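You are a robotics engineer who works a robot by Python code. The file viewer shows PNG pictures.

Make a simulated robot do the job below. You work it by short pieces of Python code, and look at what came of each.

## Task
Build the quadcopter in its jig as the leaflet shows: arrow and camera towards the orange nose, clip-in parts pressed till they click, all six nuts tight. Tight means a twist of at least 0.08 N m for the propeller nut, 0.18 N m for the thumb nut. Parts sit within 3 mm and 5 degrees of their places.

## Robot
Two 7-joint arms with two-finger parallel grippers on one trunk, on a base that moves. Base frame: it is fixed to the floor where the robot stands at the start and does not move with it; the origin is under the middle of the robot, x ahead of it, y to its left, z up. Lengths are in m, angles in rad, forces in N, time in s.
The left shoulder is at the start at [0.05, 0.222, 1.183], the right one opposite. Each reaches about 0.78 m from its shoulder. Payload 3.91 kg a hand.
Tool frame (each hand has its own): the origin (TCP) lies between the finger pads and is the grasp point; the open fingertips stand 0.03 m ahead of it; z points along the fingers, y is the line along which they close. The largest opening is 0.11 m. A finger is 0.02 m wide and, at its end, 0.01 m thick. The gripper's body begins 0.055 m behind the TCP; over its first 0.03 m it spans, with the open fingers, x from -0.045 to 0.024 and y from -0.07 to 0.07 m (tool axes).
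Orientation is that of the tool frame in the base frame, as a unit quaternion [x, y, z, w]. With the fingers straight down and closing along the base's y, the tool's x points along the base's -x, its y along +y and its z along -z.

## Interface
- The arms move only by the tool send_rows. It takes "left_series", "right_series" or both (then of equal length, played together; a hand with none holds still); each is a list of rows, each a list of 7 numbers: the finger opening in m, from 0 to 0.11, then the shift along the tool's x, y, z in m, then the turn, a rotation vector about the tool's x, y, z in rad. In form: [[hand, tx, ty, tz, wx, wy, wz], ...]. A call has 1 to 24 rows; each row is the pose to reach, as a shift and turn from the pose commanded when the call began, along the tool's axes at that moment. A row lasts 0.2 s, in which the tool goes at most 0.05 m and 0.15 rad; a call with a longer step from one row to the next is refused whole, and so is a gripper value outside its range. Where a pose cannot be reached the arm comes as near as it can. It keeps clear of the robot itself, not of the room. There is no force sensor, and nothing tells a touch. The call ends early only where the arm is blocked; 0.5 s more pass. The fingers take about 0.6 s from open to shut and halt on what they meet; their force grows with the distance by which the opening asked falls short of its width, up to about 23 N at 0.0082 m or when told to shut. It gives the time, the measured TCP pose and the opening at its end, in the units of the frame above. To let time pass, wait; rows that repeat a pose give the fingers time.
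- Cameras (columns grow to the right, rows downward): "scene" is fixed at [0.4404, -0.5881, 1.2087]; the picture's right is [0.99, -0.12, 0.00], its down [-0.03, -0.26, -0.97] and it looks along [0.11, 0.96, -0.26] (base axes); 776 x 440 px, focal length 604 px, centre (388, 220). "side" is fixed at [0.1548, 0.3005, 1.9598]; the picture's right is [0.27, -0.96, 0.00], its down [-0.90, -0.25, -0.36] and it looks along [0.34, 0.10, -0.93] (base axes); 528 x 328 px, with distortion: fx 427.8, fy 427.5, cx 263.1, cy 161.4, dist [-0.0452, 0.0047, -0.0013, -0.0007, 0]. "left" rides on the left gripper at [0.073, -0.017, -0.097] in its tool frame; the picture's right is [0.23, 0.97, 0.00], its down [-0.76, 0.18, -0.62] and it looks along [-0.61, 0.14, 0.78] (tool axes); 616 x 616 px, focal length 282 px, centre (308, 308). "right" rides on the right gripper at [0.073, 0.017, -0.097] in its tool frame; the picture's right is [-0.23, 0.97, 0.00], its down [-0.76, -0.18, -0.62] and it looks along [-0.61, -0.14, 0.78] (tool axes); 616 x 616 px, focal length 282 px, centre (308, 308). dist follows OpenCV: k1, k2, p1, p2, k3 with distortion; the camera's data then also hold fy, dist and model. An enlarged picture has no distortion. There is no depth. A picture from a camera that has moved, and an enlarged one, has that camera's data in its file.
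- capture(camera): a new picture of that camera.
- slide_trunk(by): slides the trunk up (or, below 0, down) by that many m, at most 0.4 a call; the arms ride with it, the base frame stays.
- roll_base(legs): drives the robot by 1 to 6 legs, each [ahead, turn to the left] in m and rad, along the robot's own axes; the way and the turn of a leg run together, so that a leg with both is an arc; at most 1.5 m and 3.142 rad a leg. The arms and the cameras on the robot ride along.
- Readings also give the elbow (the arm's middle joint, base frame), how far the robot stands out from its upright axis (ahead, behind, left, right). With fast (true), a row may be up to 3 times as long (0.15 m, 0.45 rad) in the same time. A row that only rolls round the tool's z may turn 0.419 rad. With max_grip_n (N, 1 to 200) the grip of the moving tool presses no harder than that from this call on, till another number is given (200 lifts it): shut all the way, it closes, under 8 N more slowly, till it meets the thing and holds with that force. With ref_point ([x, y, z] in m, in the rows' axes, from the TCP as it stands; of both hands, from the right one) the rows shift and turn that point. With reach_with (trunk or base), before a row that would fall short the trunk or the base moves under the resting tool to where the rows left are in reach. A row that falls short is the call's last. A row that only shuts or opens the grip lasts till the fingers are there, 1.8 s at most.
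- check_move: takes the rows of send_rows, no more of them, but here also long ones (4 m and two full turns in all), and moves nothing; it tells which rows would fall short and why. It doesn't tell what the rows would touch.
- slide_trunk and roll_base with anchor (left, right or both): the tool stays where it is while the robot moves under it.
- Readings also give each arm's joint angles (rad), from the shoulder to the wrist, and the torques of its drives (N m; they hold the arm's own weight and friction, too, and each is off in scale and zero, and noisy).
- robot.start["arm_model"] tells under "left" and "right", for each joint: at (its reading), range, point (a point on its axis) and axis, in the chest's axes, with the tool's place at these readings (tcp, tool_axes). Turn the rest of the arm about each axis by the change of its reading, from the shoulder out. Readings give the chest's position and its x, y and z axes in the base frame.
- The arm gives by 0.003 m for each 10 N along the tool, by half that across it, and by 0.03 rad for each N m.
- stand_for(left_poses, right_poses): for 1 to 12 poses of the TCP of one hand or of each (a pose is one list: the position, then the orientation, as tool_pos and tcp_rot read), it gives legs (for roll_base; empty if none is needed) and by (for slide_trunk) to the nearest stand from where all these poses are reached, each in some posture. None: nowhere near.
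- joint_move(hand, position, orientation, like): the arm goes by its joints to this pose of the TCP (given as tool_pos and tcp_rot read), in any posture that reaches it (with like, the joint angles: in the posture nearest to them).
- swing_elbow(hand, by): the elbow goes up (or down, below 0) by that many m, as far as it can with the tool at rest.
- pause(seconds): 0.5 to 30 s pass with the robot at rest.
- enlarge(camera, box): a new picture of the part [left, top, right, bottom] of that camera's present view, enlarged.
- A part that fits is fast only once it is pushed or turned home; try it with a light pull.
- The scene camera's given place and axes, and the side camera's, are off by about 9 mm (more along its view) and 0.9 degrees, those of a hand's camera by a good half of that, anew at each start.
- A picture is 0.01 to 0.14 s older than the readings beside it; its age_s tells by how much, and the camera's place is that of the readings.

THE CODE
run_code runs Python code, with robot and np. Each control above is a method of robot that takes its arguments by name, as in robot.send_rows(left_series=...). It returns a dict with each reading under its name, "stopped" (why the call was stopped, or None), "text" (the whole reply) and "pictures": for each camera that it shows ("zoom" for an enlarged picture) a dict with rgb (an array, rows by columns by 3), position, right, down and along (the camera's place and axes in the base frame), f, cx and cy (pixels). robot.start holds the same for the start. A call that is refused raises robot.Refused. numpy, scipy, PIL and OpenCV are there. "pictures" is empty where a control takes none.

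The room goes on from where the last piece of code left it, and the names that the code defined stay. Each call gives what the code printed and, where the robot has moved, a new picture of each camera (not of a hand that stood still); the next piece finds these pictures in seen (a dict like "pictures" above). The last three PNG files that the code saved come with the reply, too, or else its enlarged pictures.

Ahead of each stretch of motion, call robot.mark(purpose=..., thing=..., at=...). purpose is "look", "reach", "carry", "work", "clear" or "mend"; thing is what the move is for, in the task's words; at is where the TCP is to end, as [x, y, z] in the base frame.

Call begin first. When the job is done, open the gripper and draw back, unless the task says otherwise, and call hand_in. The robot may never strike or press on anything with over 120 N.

Request:
begin()

```text
The code runs in /workdir/runs/start0.
time_s: 0.0
left_tool_pos: [0.2778, 0.2925, 1.1266]
left_tcp_rot: [0.0, 1.0, 0.0, 0.0]
left_opening: 0.1099
left_joint angles: [-0.017, 1.97, 0.41, 2.313, -1.018, 1.567, -2.314]
left_joint torques: [5.13, 7.71, 4.17, -2.71, 0.09, 0.01, -0.02]
left_elbow: [0.0705, 0.4918, 1.3038]
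right_tool_pos: [0.4037, 0.0058, 1.2002]
right_tcp_rot: [0.0, 1.0, 0.001, 0.0]
right_opening: 0.1098
right_joint angles: [1.939, 0.171, -1.347, 1.424, -1.236, 1.892, -1.792]
right_joint torques: [11.81, 1.54, 5.11, -1.24, 0.05, 0.03, -0.06]
right_elbow: [0.3239, -0.2552, 1.2901]
trunk travel left (down, up): [-0.425, 0.057]
robot x, y, heading: [-0.0021, -0.0018, 0.001]
stands out: [0.448, 0.293, 0.566, 0.317]
chest position: [0.0011, 0.0011, 1.1835]
chest axes: [[1.0, 0.0, 0.0], [0.0, 1.0, 0.0], [0.0, 0.0, 1.0]]
at 0 s; pictures: scene, right, left, side
```

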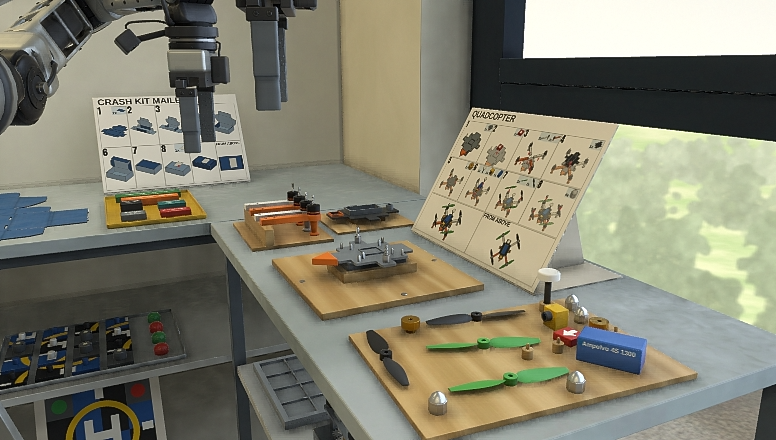

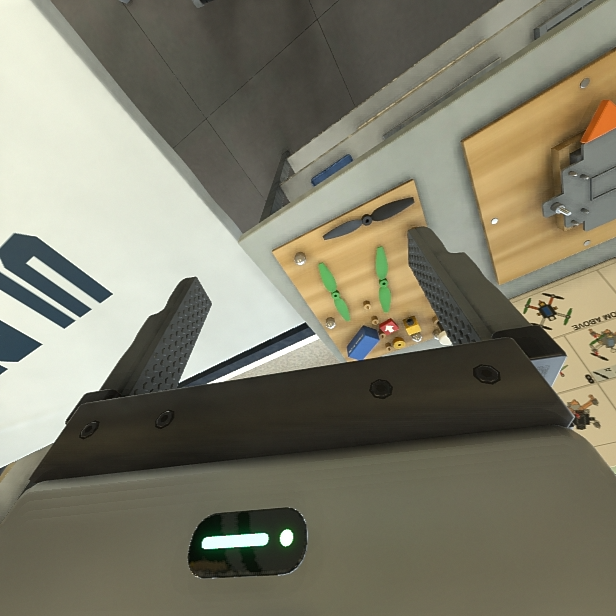

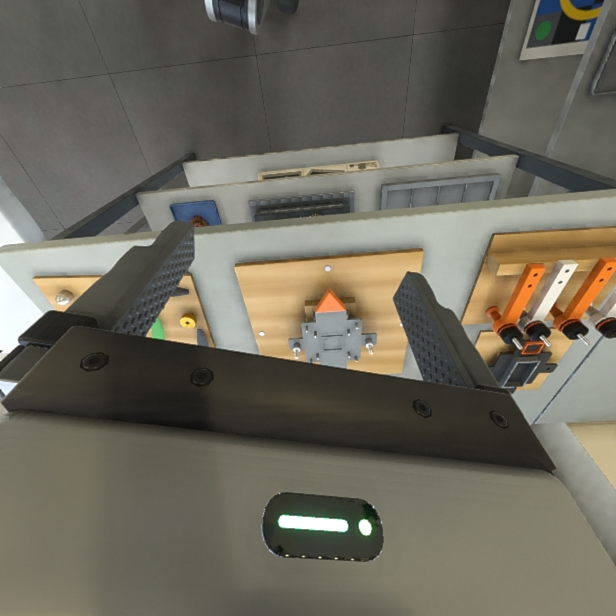

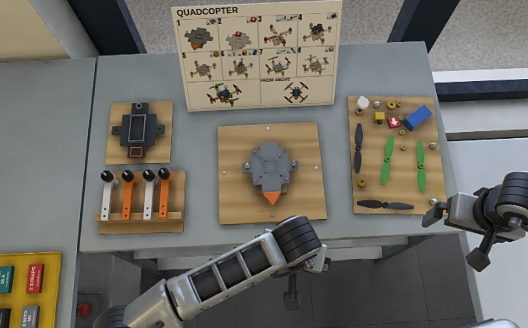

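```python
import numpy as np
from PIL import Image
print(robot.start.keys())
print(robot.start['arm_model'])
def save(p,name):
    Image.fromarray(np.asarray(p['rgb']).astype(np.uint8)).save(name)
r=robot.enlarge(camera='side',box=[165,0,345,115]); save(r['pictures']['zoom'],'a.png')
print({k:v for k,v in r['pictures']['zoom'].items() if k!='rgb'}, r['pictures']['zoom']['rgb'].shape)
r=robot.enlarge(camera='scene',box=[410,100,630,300]); save(r['pictures']['zoom'],'b.png')
print(r['text'])
```

```text
dict_keys(['stopped', 'text', 'time_s', 'left_tool_pos', 'left_tcp_rot', 'left_opening', 'left_joint angles', 'left_joint torques', 'left_elbow', 'right_tool_pos', 'right_tcp_rot', 'right_opening', 'right_joint angles', 'right_joint torques', 'right_elbow', 'trunk travel left (down, up)', 'robot x, y, heading', 'stands out', 'chest position', 'chest axes', 'pictures', 'arm_model'])
{'left': {'at': [-0.01745, 1.971, 0.41103, 2.31204, -1.01788, 1.56696, -2.31396], 'range': [[-1.15192, 2.96706], [-0.40143, 2.56563], [-2.56563, 2.56563], [0.03491, 2.51327], [-2.86234, 2.86234], [-2.00713, 2.00713], [-3.00197, 3.00197]], 'point': [[0.05, 0.1578, 0.0], [0.05, 0.2222, 0.0], [0.0506, 0.3045, 0.0348], [0.0705, 0.4932, 0.123], [0.1454, 0.4368, 0.1332], [0.2778, 0.2925, 0.1325], [0.2778, 0.2925, 0.0775]], 'axis': [[0.0, -1.0, 0.0], [0.9998, 0.0, -0.0175], [-0.0068, -0.921, -0.3896], [0.3847, 0.3572, -0.8511], [-0.6762, 0.7367, 0.0035], [0.7367, 0.6762, -0.0002], [-0.0001, 0.0004, 1.0]], 'slides': [False, False, False, False, False, False, False], 'tcp': [0.2778, 0.2924, -0.0575], 'tool_axes': [[-1.0, 0.0005, -0.0001], [0.0005, 1.0, -0.0004], [0.0001, -0.0004, -1.0]]}, 'right': {'at': [1.93836, 0.17104, -1.34687, 1.42454, -1.23622, 1.89106, -1.79228], 'range': [[-1.15192, 2.96706], [-0.40143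, 2.56563], [-2.56563, 2.56563], [0.03491, 2.51327], [-2.86234, 2.86234], [-2.00713, 2.00713], [-3.00197, 3.00197]], 'point': [[0.05, -0.1578, 0.0], [0.05, -0.2222, 0.0], [0.1321, -0.2374, 0.0316], [0.3252, -0.2537, 0.1107], [0.3623, -0.1745, 0.146], [0.4031, 0.0068, 0.2078], [0.4031, 0.0068, 0.1528]], 'axis': [[0.0, -1.0, 0.0], [0.3594, 0.0, -0.9332], [0.9196, -0.1701, 0.3542], [-0.3857, -0.2188, 0.8963], [0.2082, 0.9258, 0.3155], [-0.9756, 0.2194, 0.0001], [0.0001, 0.0008, -1.0]], 'slides': [False, False, False, False, False, False, False], 'tcp': [0.4031, 0.0069, 0.0178], 'tool_axes': [[-1.0, -0.0003, -0.0001], [-0.0003, 1.0, 0.0008], [0.0001, 0.0008, -1.0]]}}
{'position': array([0.1548, 0.3005, 1.9598]), 'right': array([ 0.2697, -0.9629,  0.    ]), 'down': array([-0.8991, -0.2518, -0.3582]), 'along': array([ 0.3449,  0.0966, -0.9337]), 'f': 1209.5, 'cx': 286.9, 'cy': 459.6, 'age_s': 0.093} (328, 528, 3)
2.20 times; it has an f, cx and cy of its own
at 0 s; pictures: a.png, b.png
```

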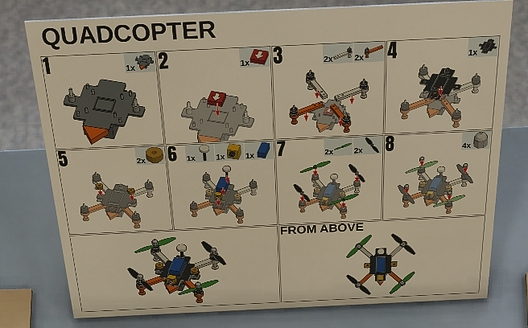

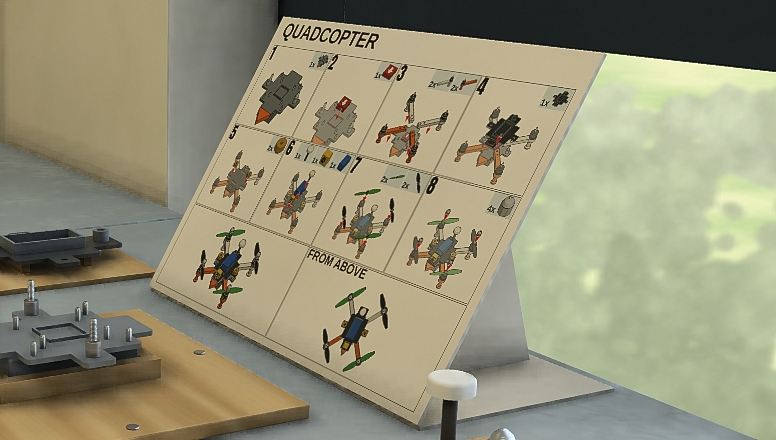

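```python
def zoom(cam,box,name=None,scale=1):
    r=robot.enlarge(camera=cam,box=[float(b) for b in box]); p=r['pictures']['zoom']
    if name:
        im=Image.fromarray(np.asarray(p['rgb']).astype(np.uint8))
        if scale!=1: im=im.resize((int(im.width*scale),int(im.height*scale)),Image.LANCZOS)
        im.save(name)
    return p
zoom('side',[172,14,260,69],'a.png',2)
zoom('side',[252,10,340,65],'b.png',2)
zoom('side',[176,48,264,103],'c.png',2)
```

```text
at 0 s; pictures: a.png, b.png, c.png
```

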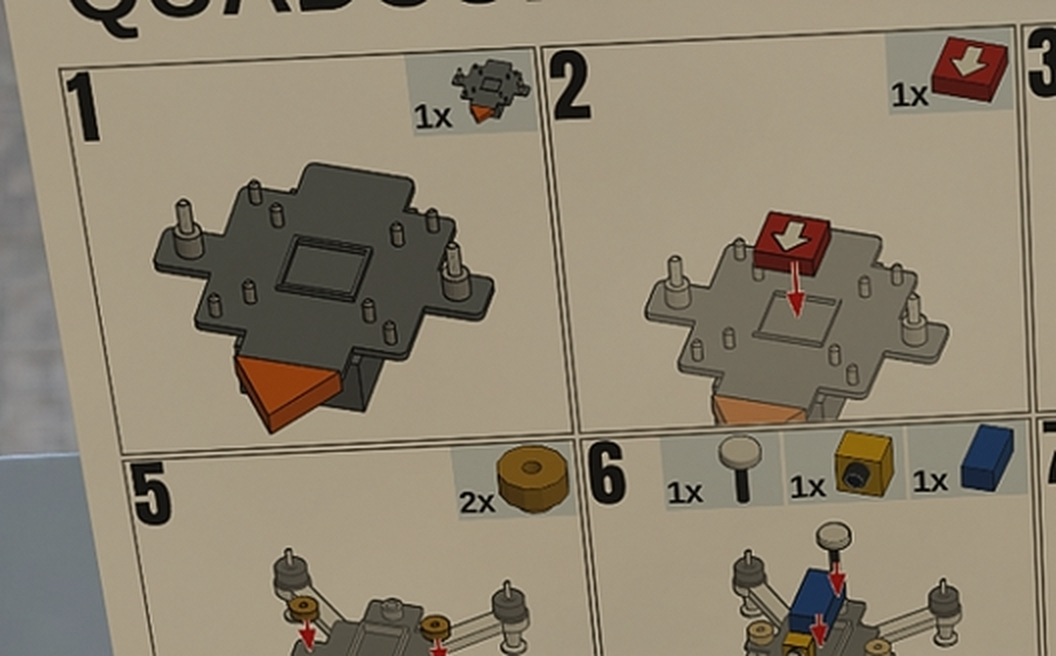

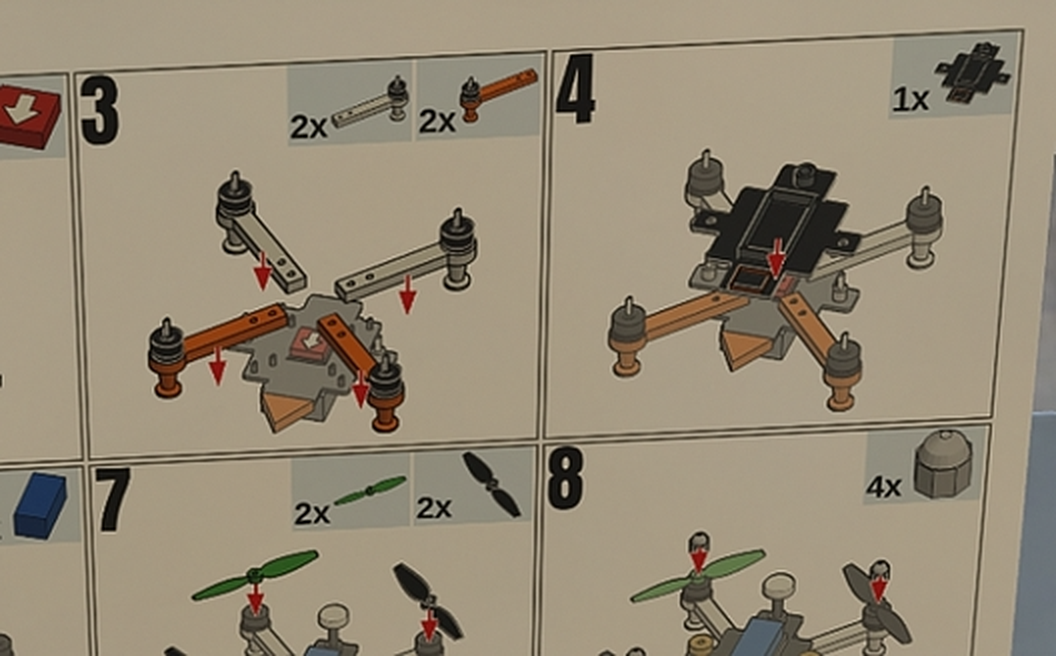

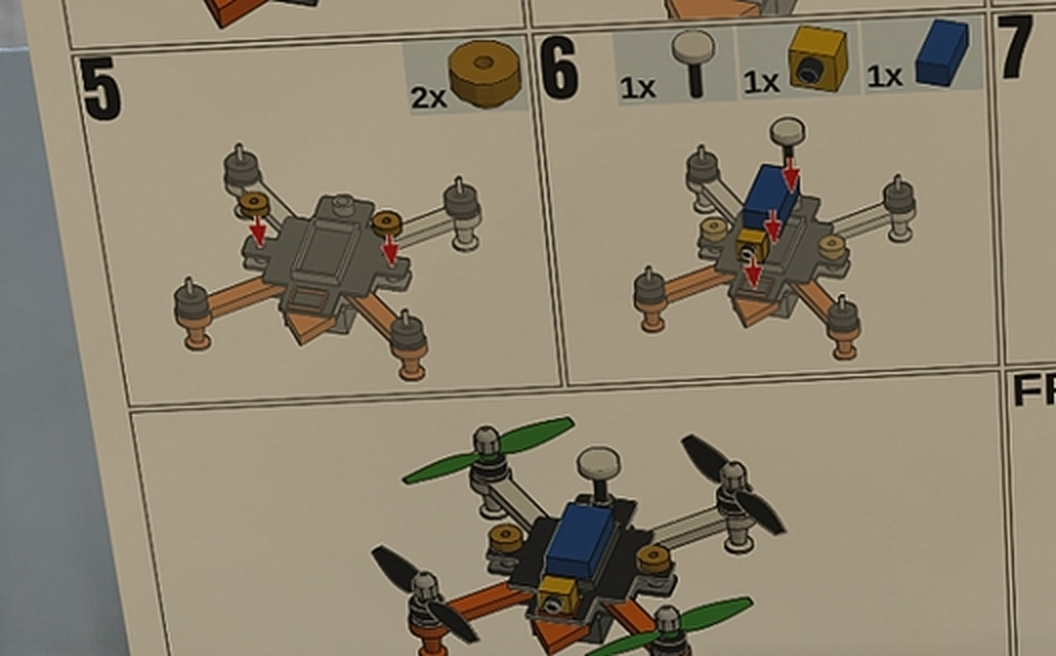

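```python
zoom('side',[252,48,340,103],'a.png',2)
zoom('scene',[470,200,560,275],'b.png',2)
zoom('scene',[415,185,500,250],'c.png',2)
```

```text
at 0 s; pictures: a.png, b.png, c.png
```

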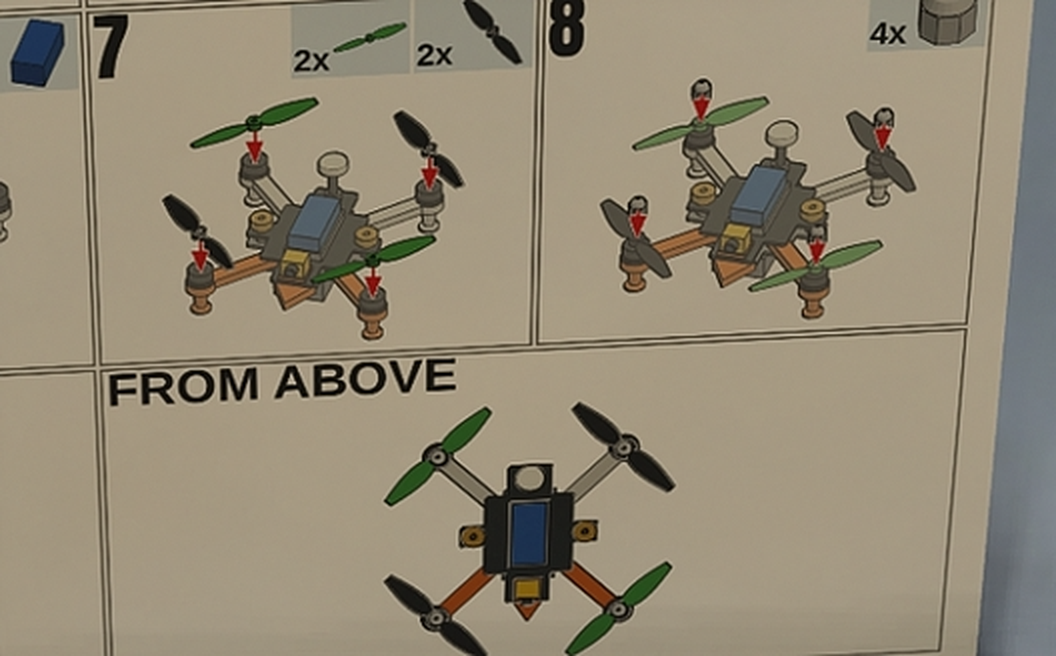

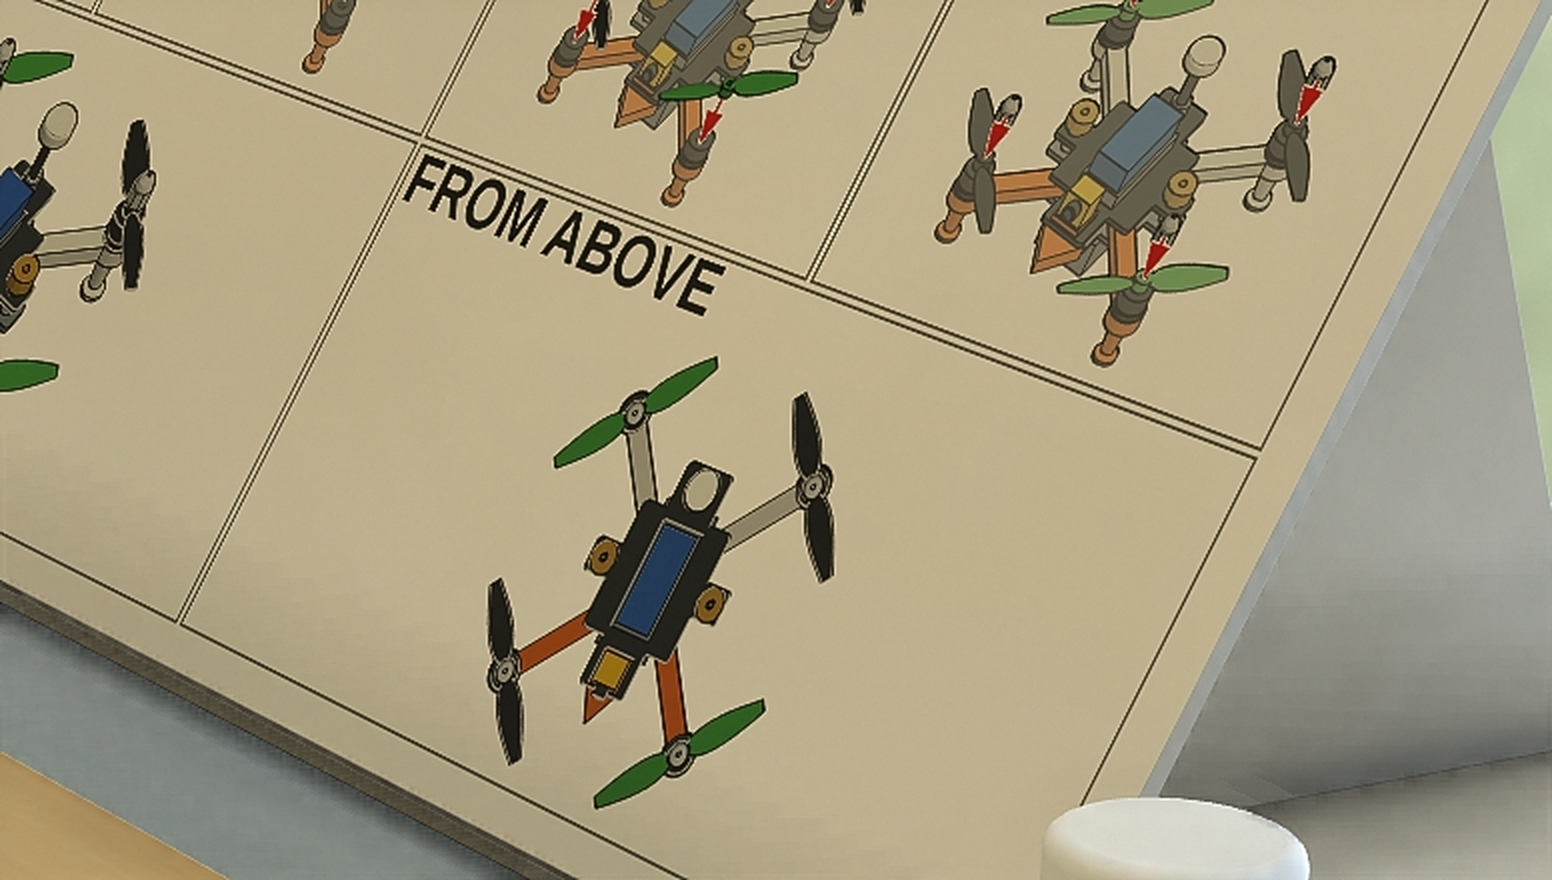

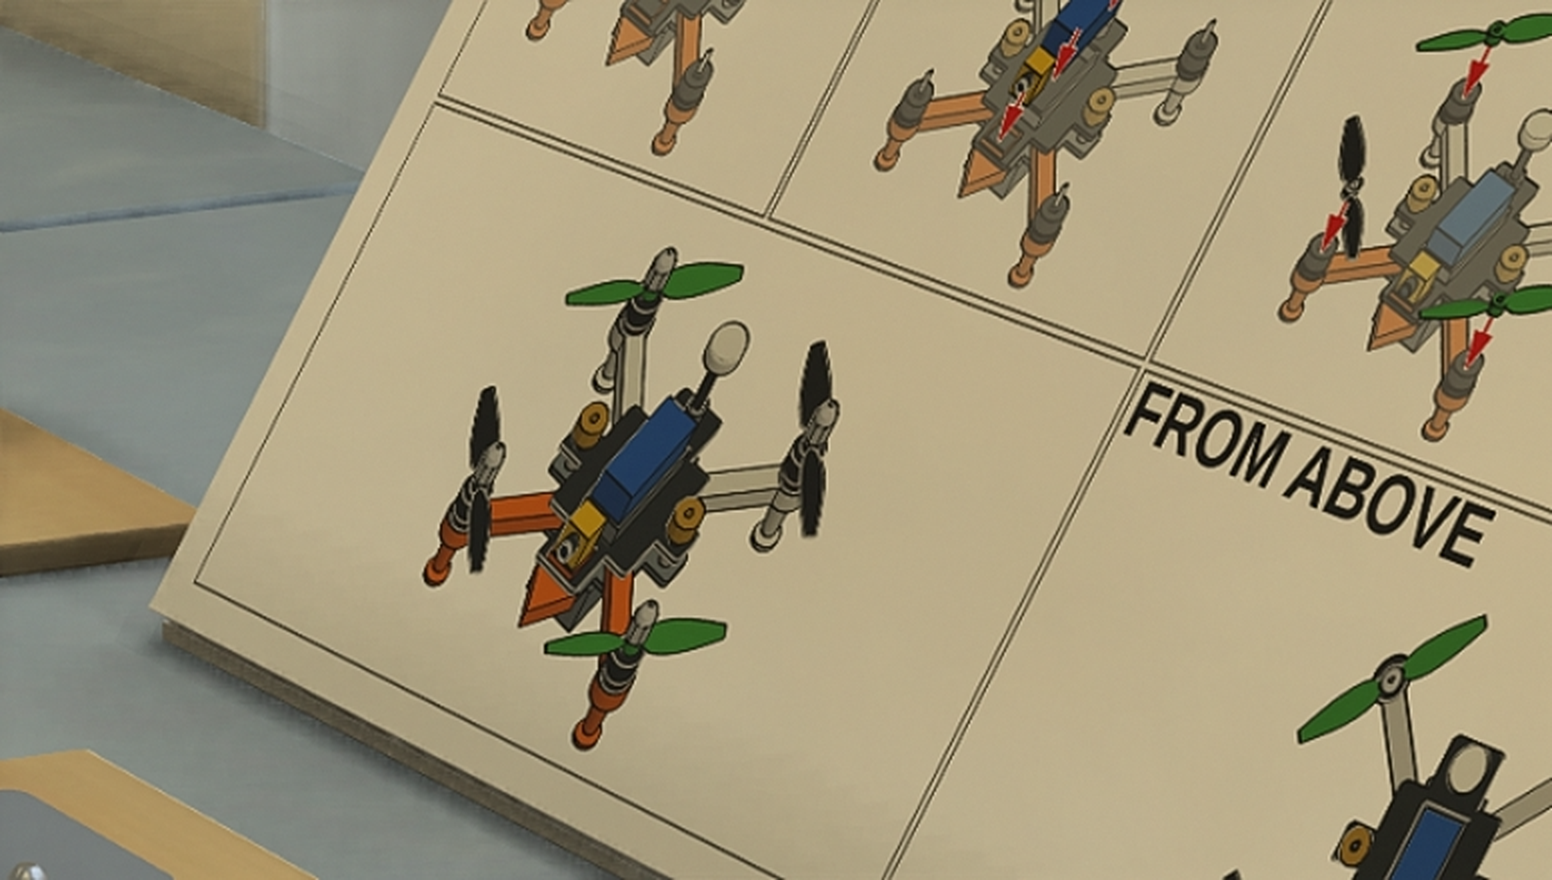

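```python
zoom('side',[215,122,335,228],'a.png',2)
zoom('side',[85,95,205,240],'b.png',2)
zoom('side',[335,90,455,218],'c.png',2)
```

```text
at 0 s; pictures: a.png, b.png, c.png
```

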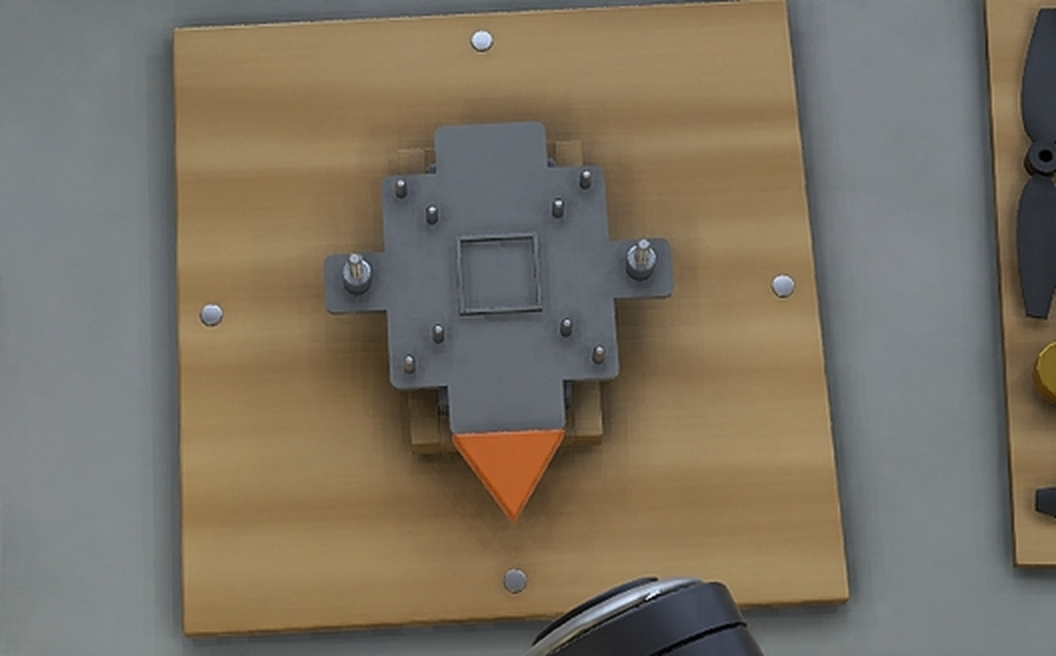

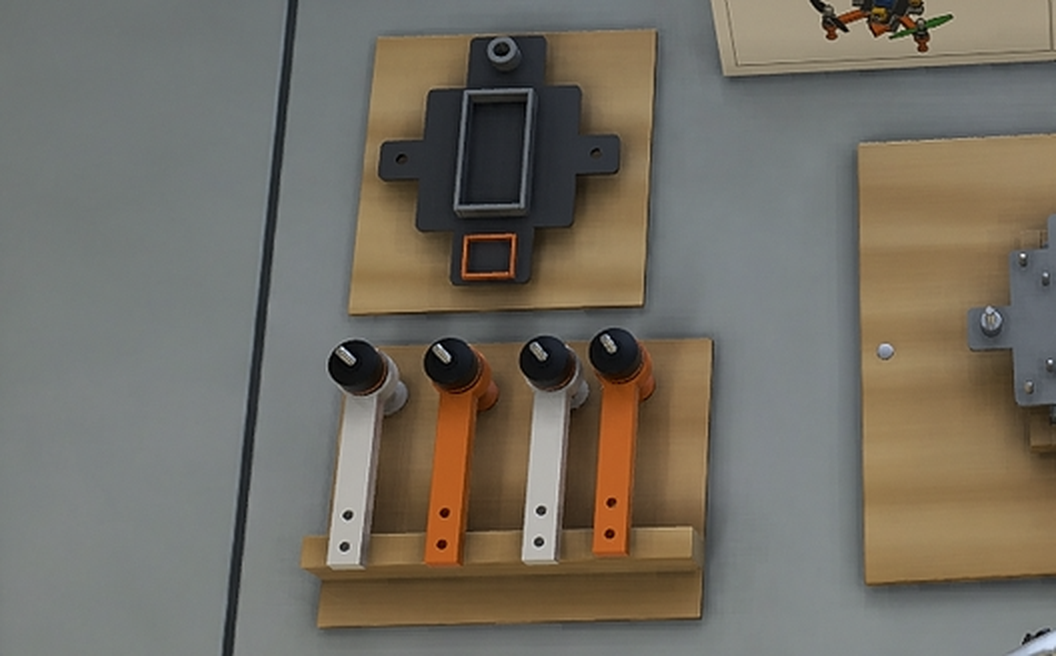

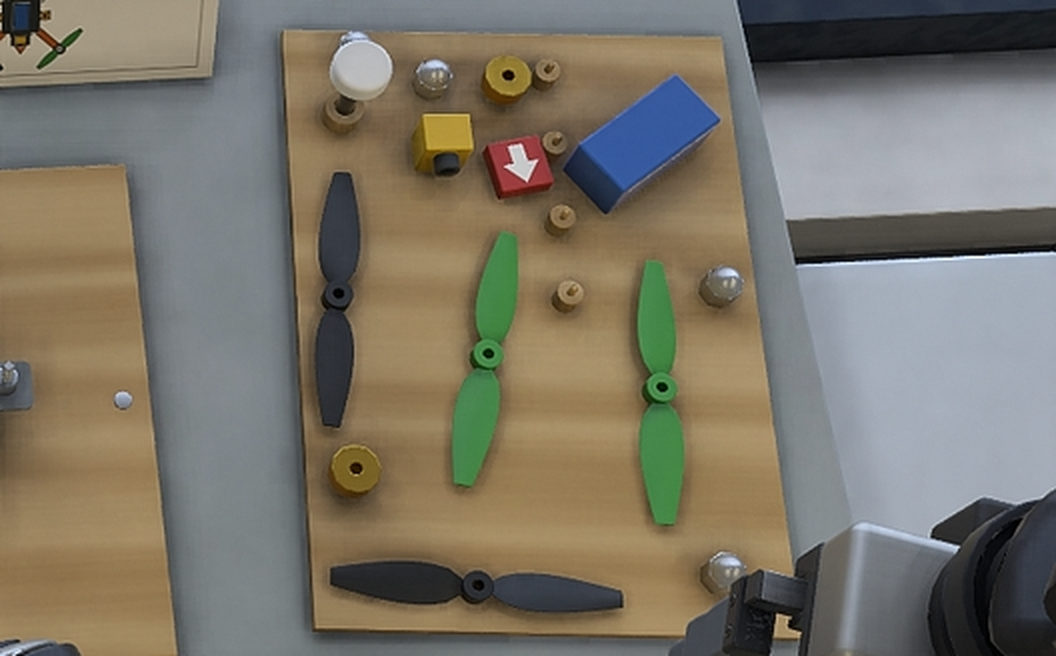

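```python
zoom('scene',[300,215,430,290],'a.png',2)
zoom('scene',[225,175,420,260],'b.png',2)
zoom('scene',[500,260,660,400],'c.png',2)
```

```text
at 0 s; pictures: a.png, b.png, c.png
```

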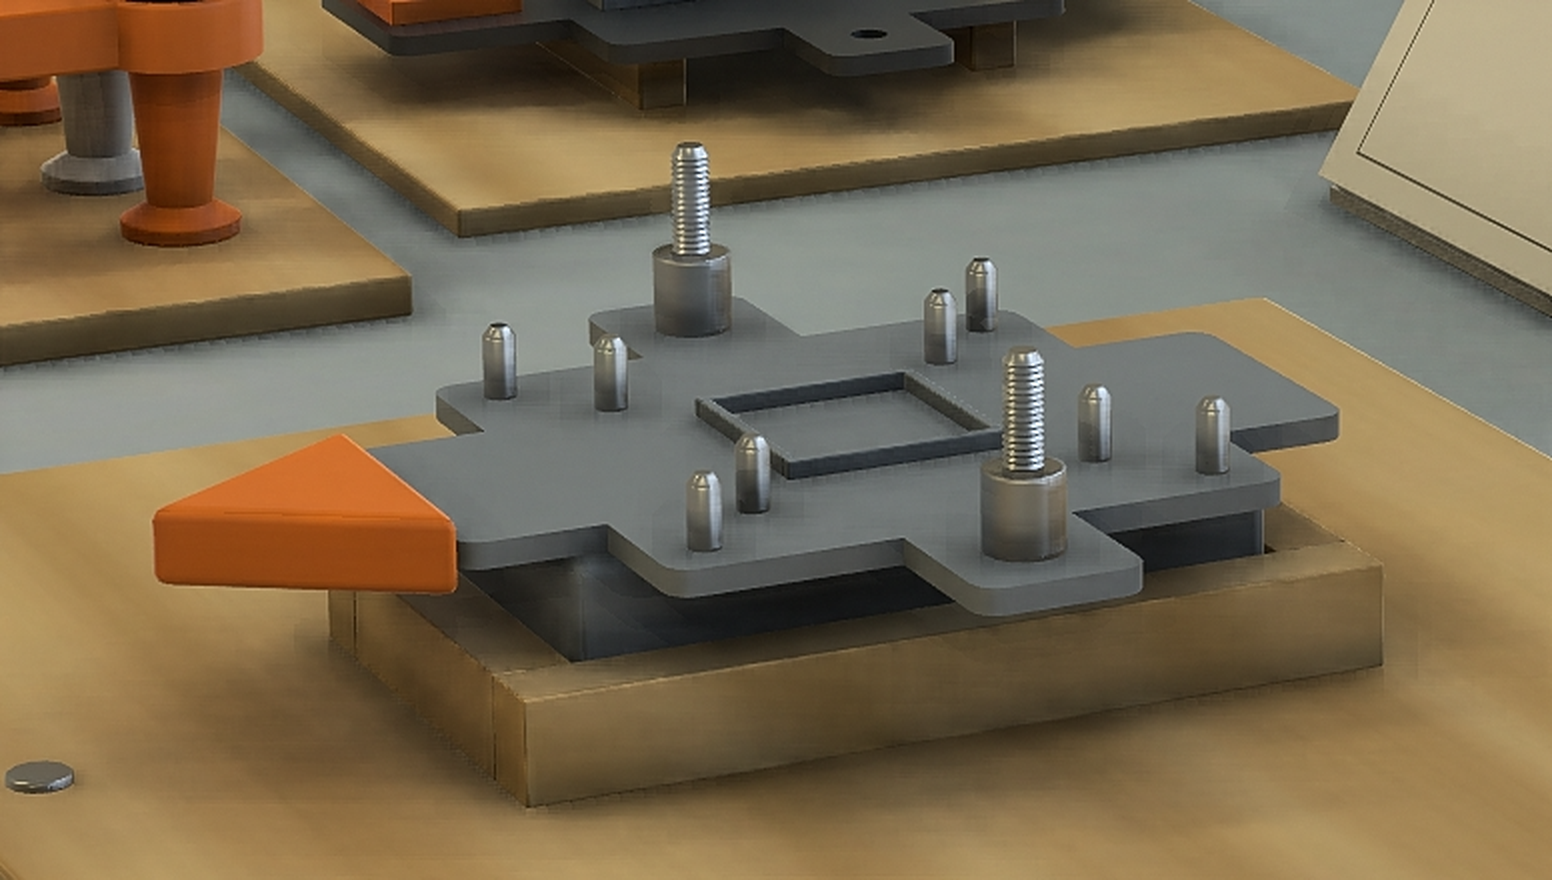

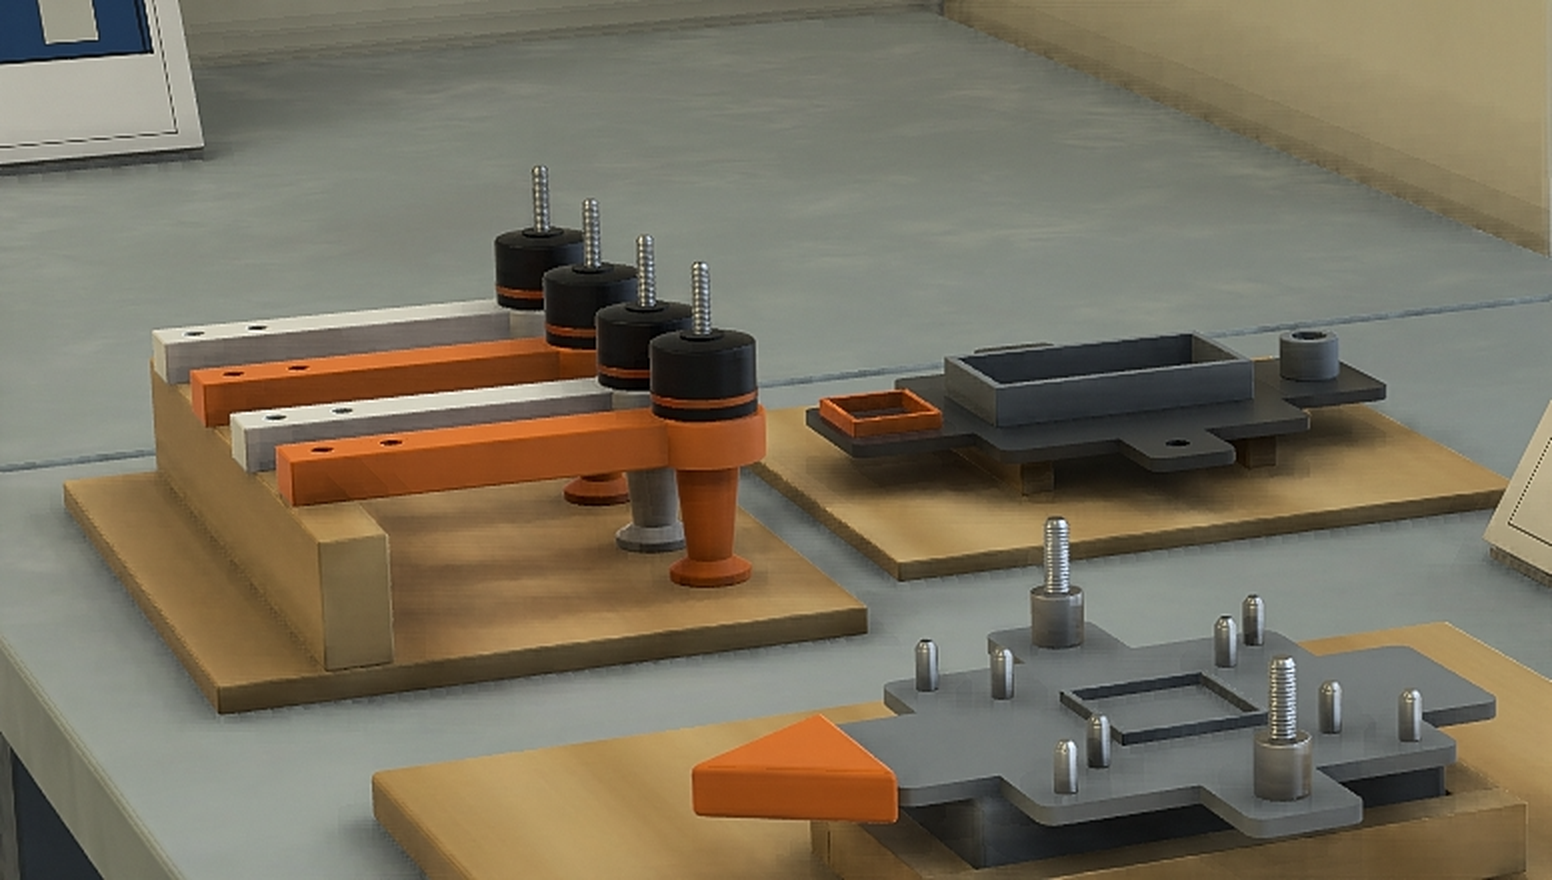

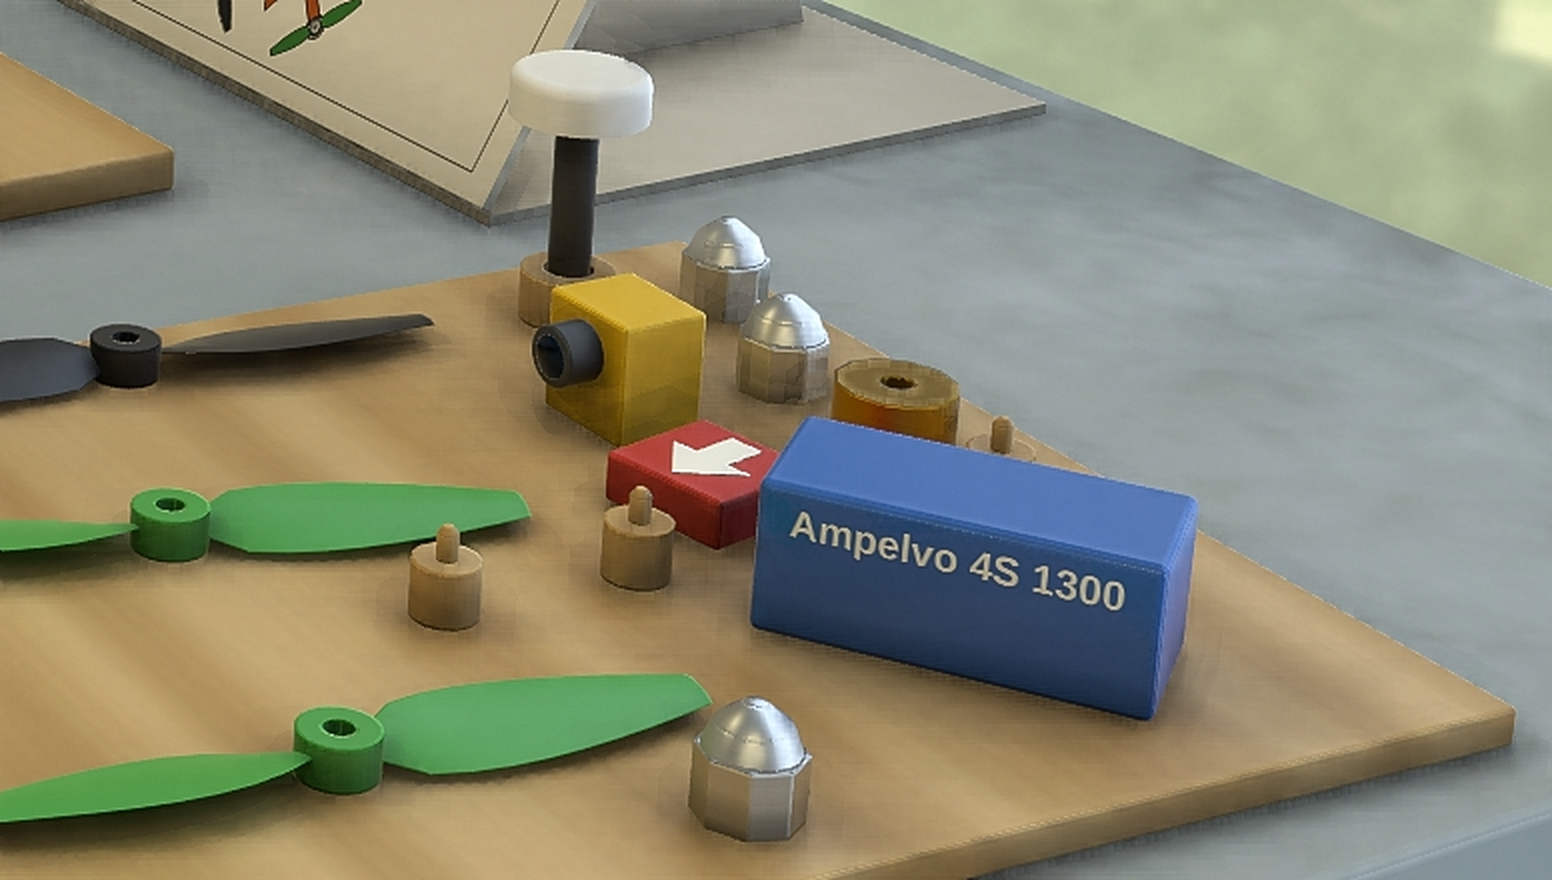

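```python
import cv2, pickle, time
from scipy.spatial.transform import Rotation as Rot
from scipy.optimize import least_squares
PICS={}
def snap(key,cam,box,name=None,scale=2):
    r=robot.enlarge(camera=cam,box=[float(b) for b in box]); p=dict(r['pictures']['zoom'])
    p['cam']=cam; p['scale']=scale
    for k in ('left_tool_pos','left_tcp_rot','right_tool_pos','right_tcp_rot','left_opening','right_opening'):
        if k in r: p[k]=r[k]
    PICS[key]=p
    if name:
        im=Image.fromarray(np.asarray(p['rgb']).astype(np.uint8))
        if scale!=1: im=im.resize((int(im.width*scale),int(im.height*scale)),Image.LANCZOS)
        im.save(name)
    return p
p=snap('L0a','left',[240,240,420,420],'a.png')
print({k:v for k,v in p.items() if k!='rgb'})
p=snap('L0b','left',[460,230,616,386],'b.png')
p=snap('R0a','right',[280,180,460,360],'c.png')
print({k:v for k,v in p.items() if k!='rgb'})
print(robot.enlarge(camera='right',box=[280,180,460,360]).keys())
```

```text
{'position': array([0.2055, 0.2756, 1.2236]), 'right': array([-2.263e-01,  9.741e-01,  9.000e-04]), 'down': array([0.7618, 0.1765, 0.6232]), 'along': array([ 0.607 ,  0.1418, -0.782 ]), 'f': 963.3, 'cx': 232.7, 'cy': 232.7, 'age_s': 0.121, 'cam': 'left', 'scale': 2}
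{'position': array([0.3311, 0.0246, 1.2973]), 'right': array([0.2251, 0.9743, 0.0028]), 'down': array([ 0.7613, -0.1778,  0.6236]), 'along': array([ 0.6081, -0.1383, -0.7817]), 'f': 963.3, 'cx': 95.8, 'cy': 438.0, 'age_s': 0.093, 'cam': 'right', 'scale': 2}
dict_keys(['stopped', 'text', '3.42 times; it has an f, cx and cy of its own', 'pictures'])
at 0 s; pictures: a.png, b.png, c.png
```

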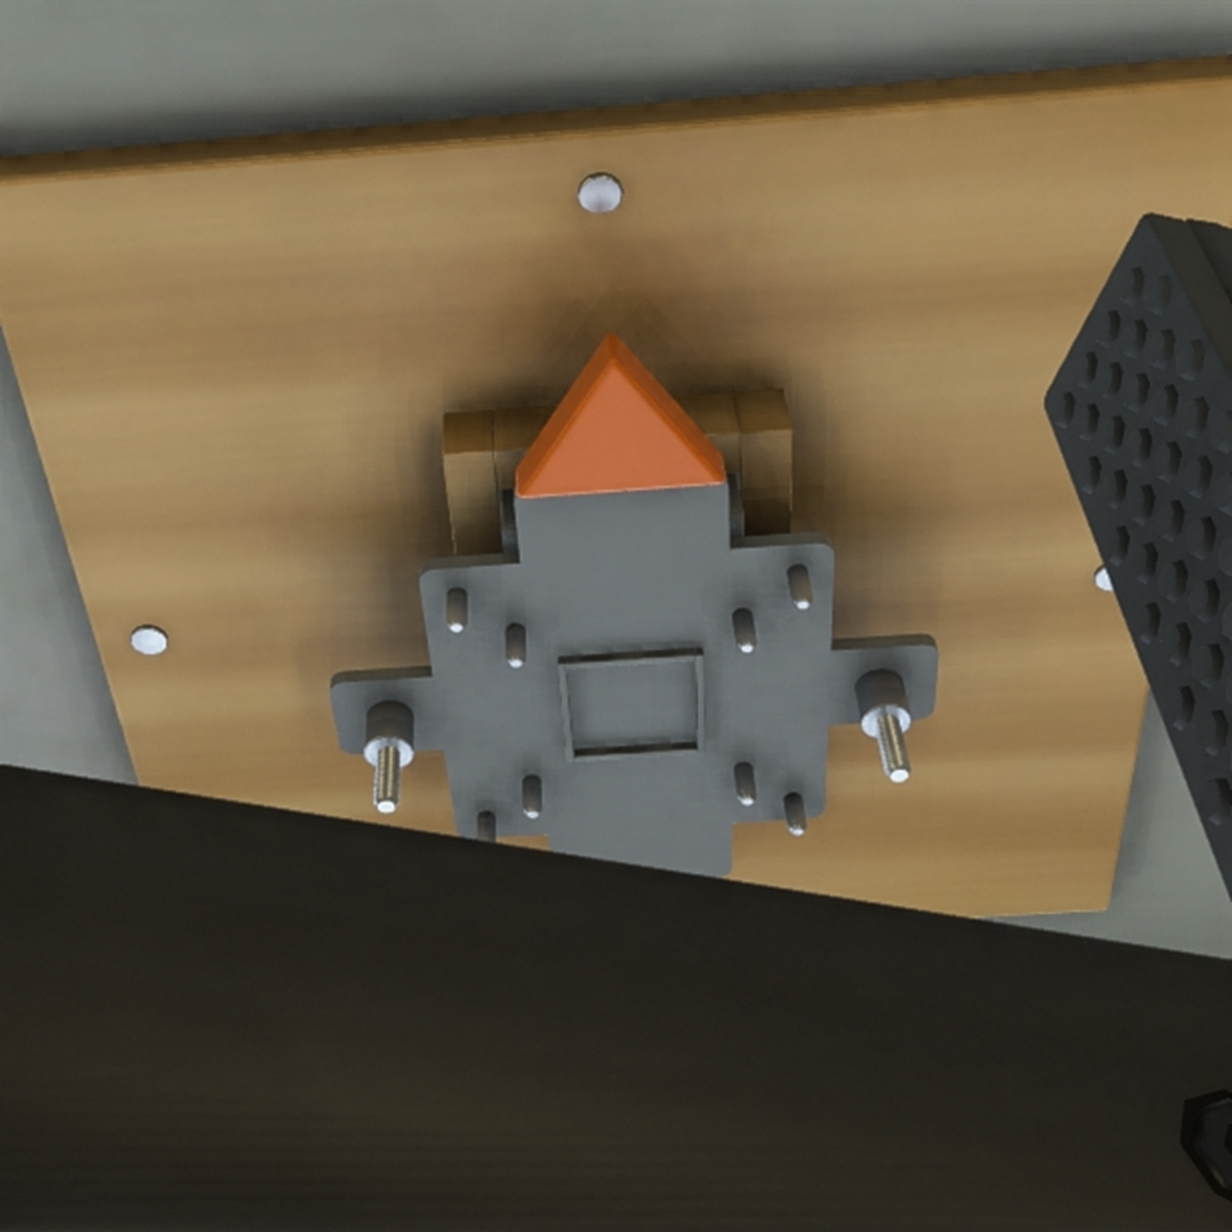

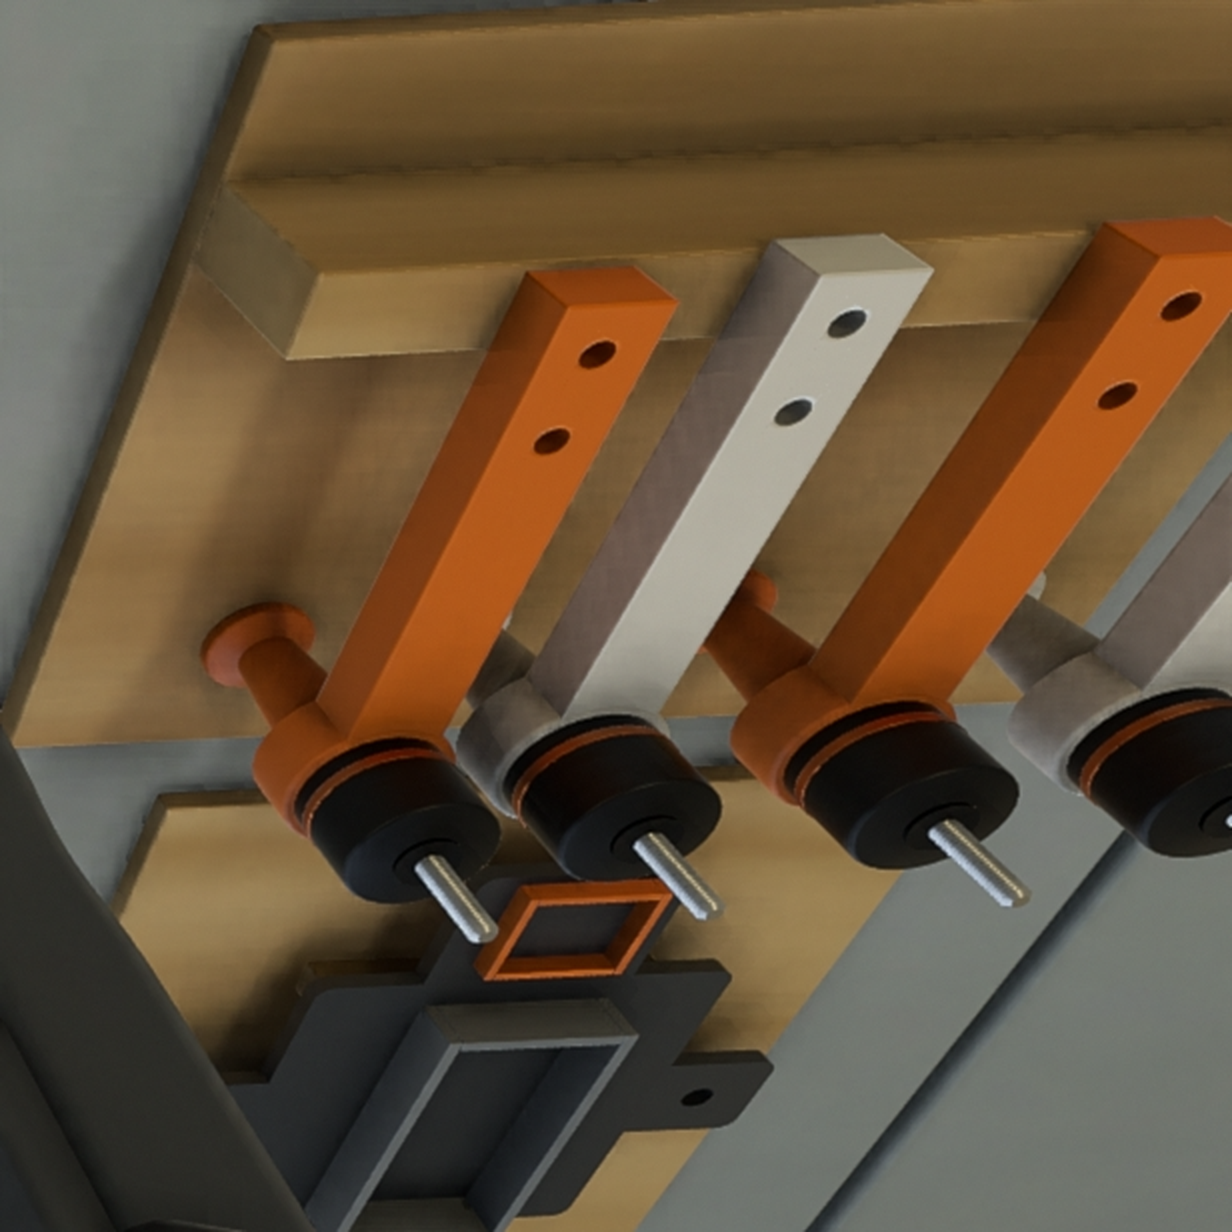

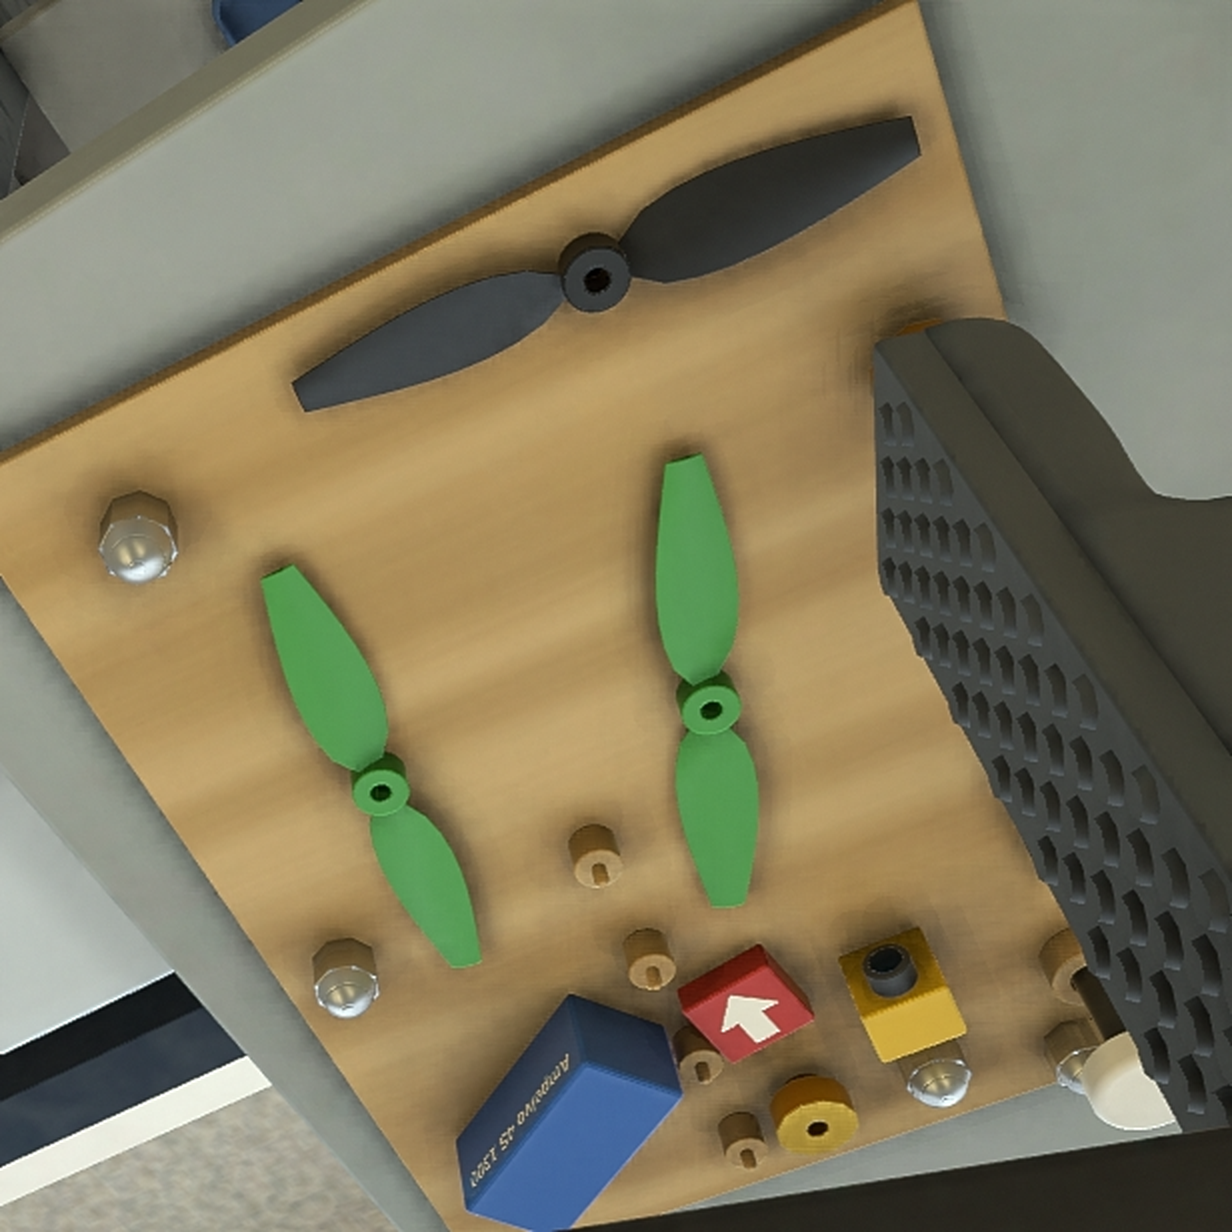

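```python
snap('S0a','side',[215,122,335,228]);snap('S0b','side',[85,95,205,240]);snap('S0c','side',[335,90,455,218])
snap('C0a','scene',[300,215,430,290]);snap('C0b','scene',[225,175,420,260]);snap('C0c','scene',[500,260,660,400])
snap('R0b','right',[450,70,616,290],'a.png')
snap('C0d','scene',[160,70,300,160],'b.png')
snap('S0d','side',[400,170,528,260],'c.png')
```

```text
at 0 s; pictures: a.png, b.png, c.png
```

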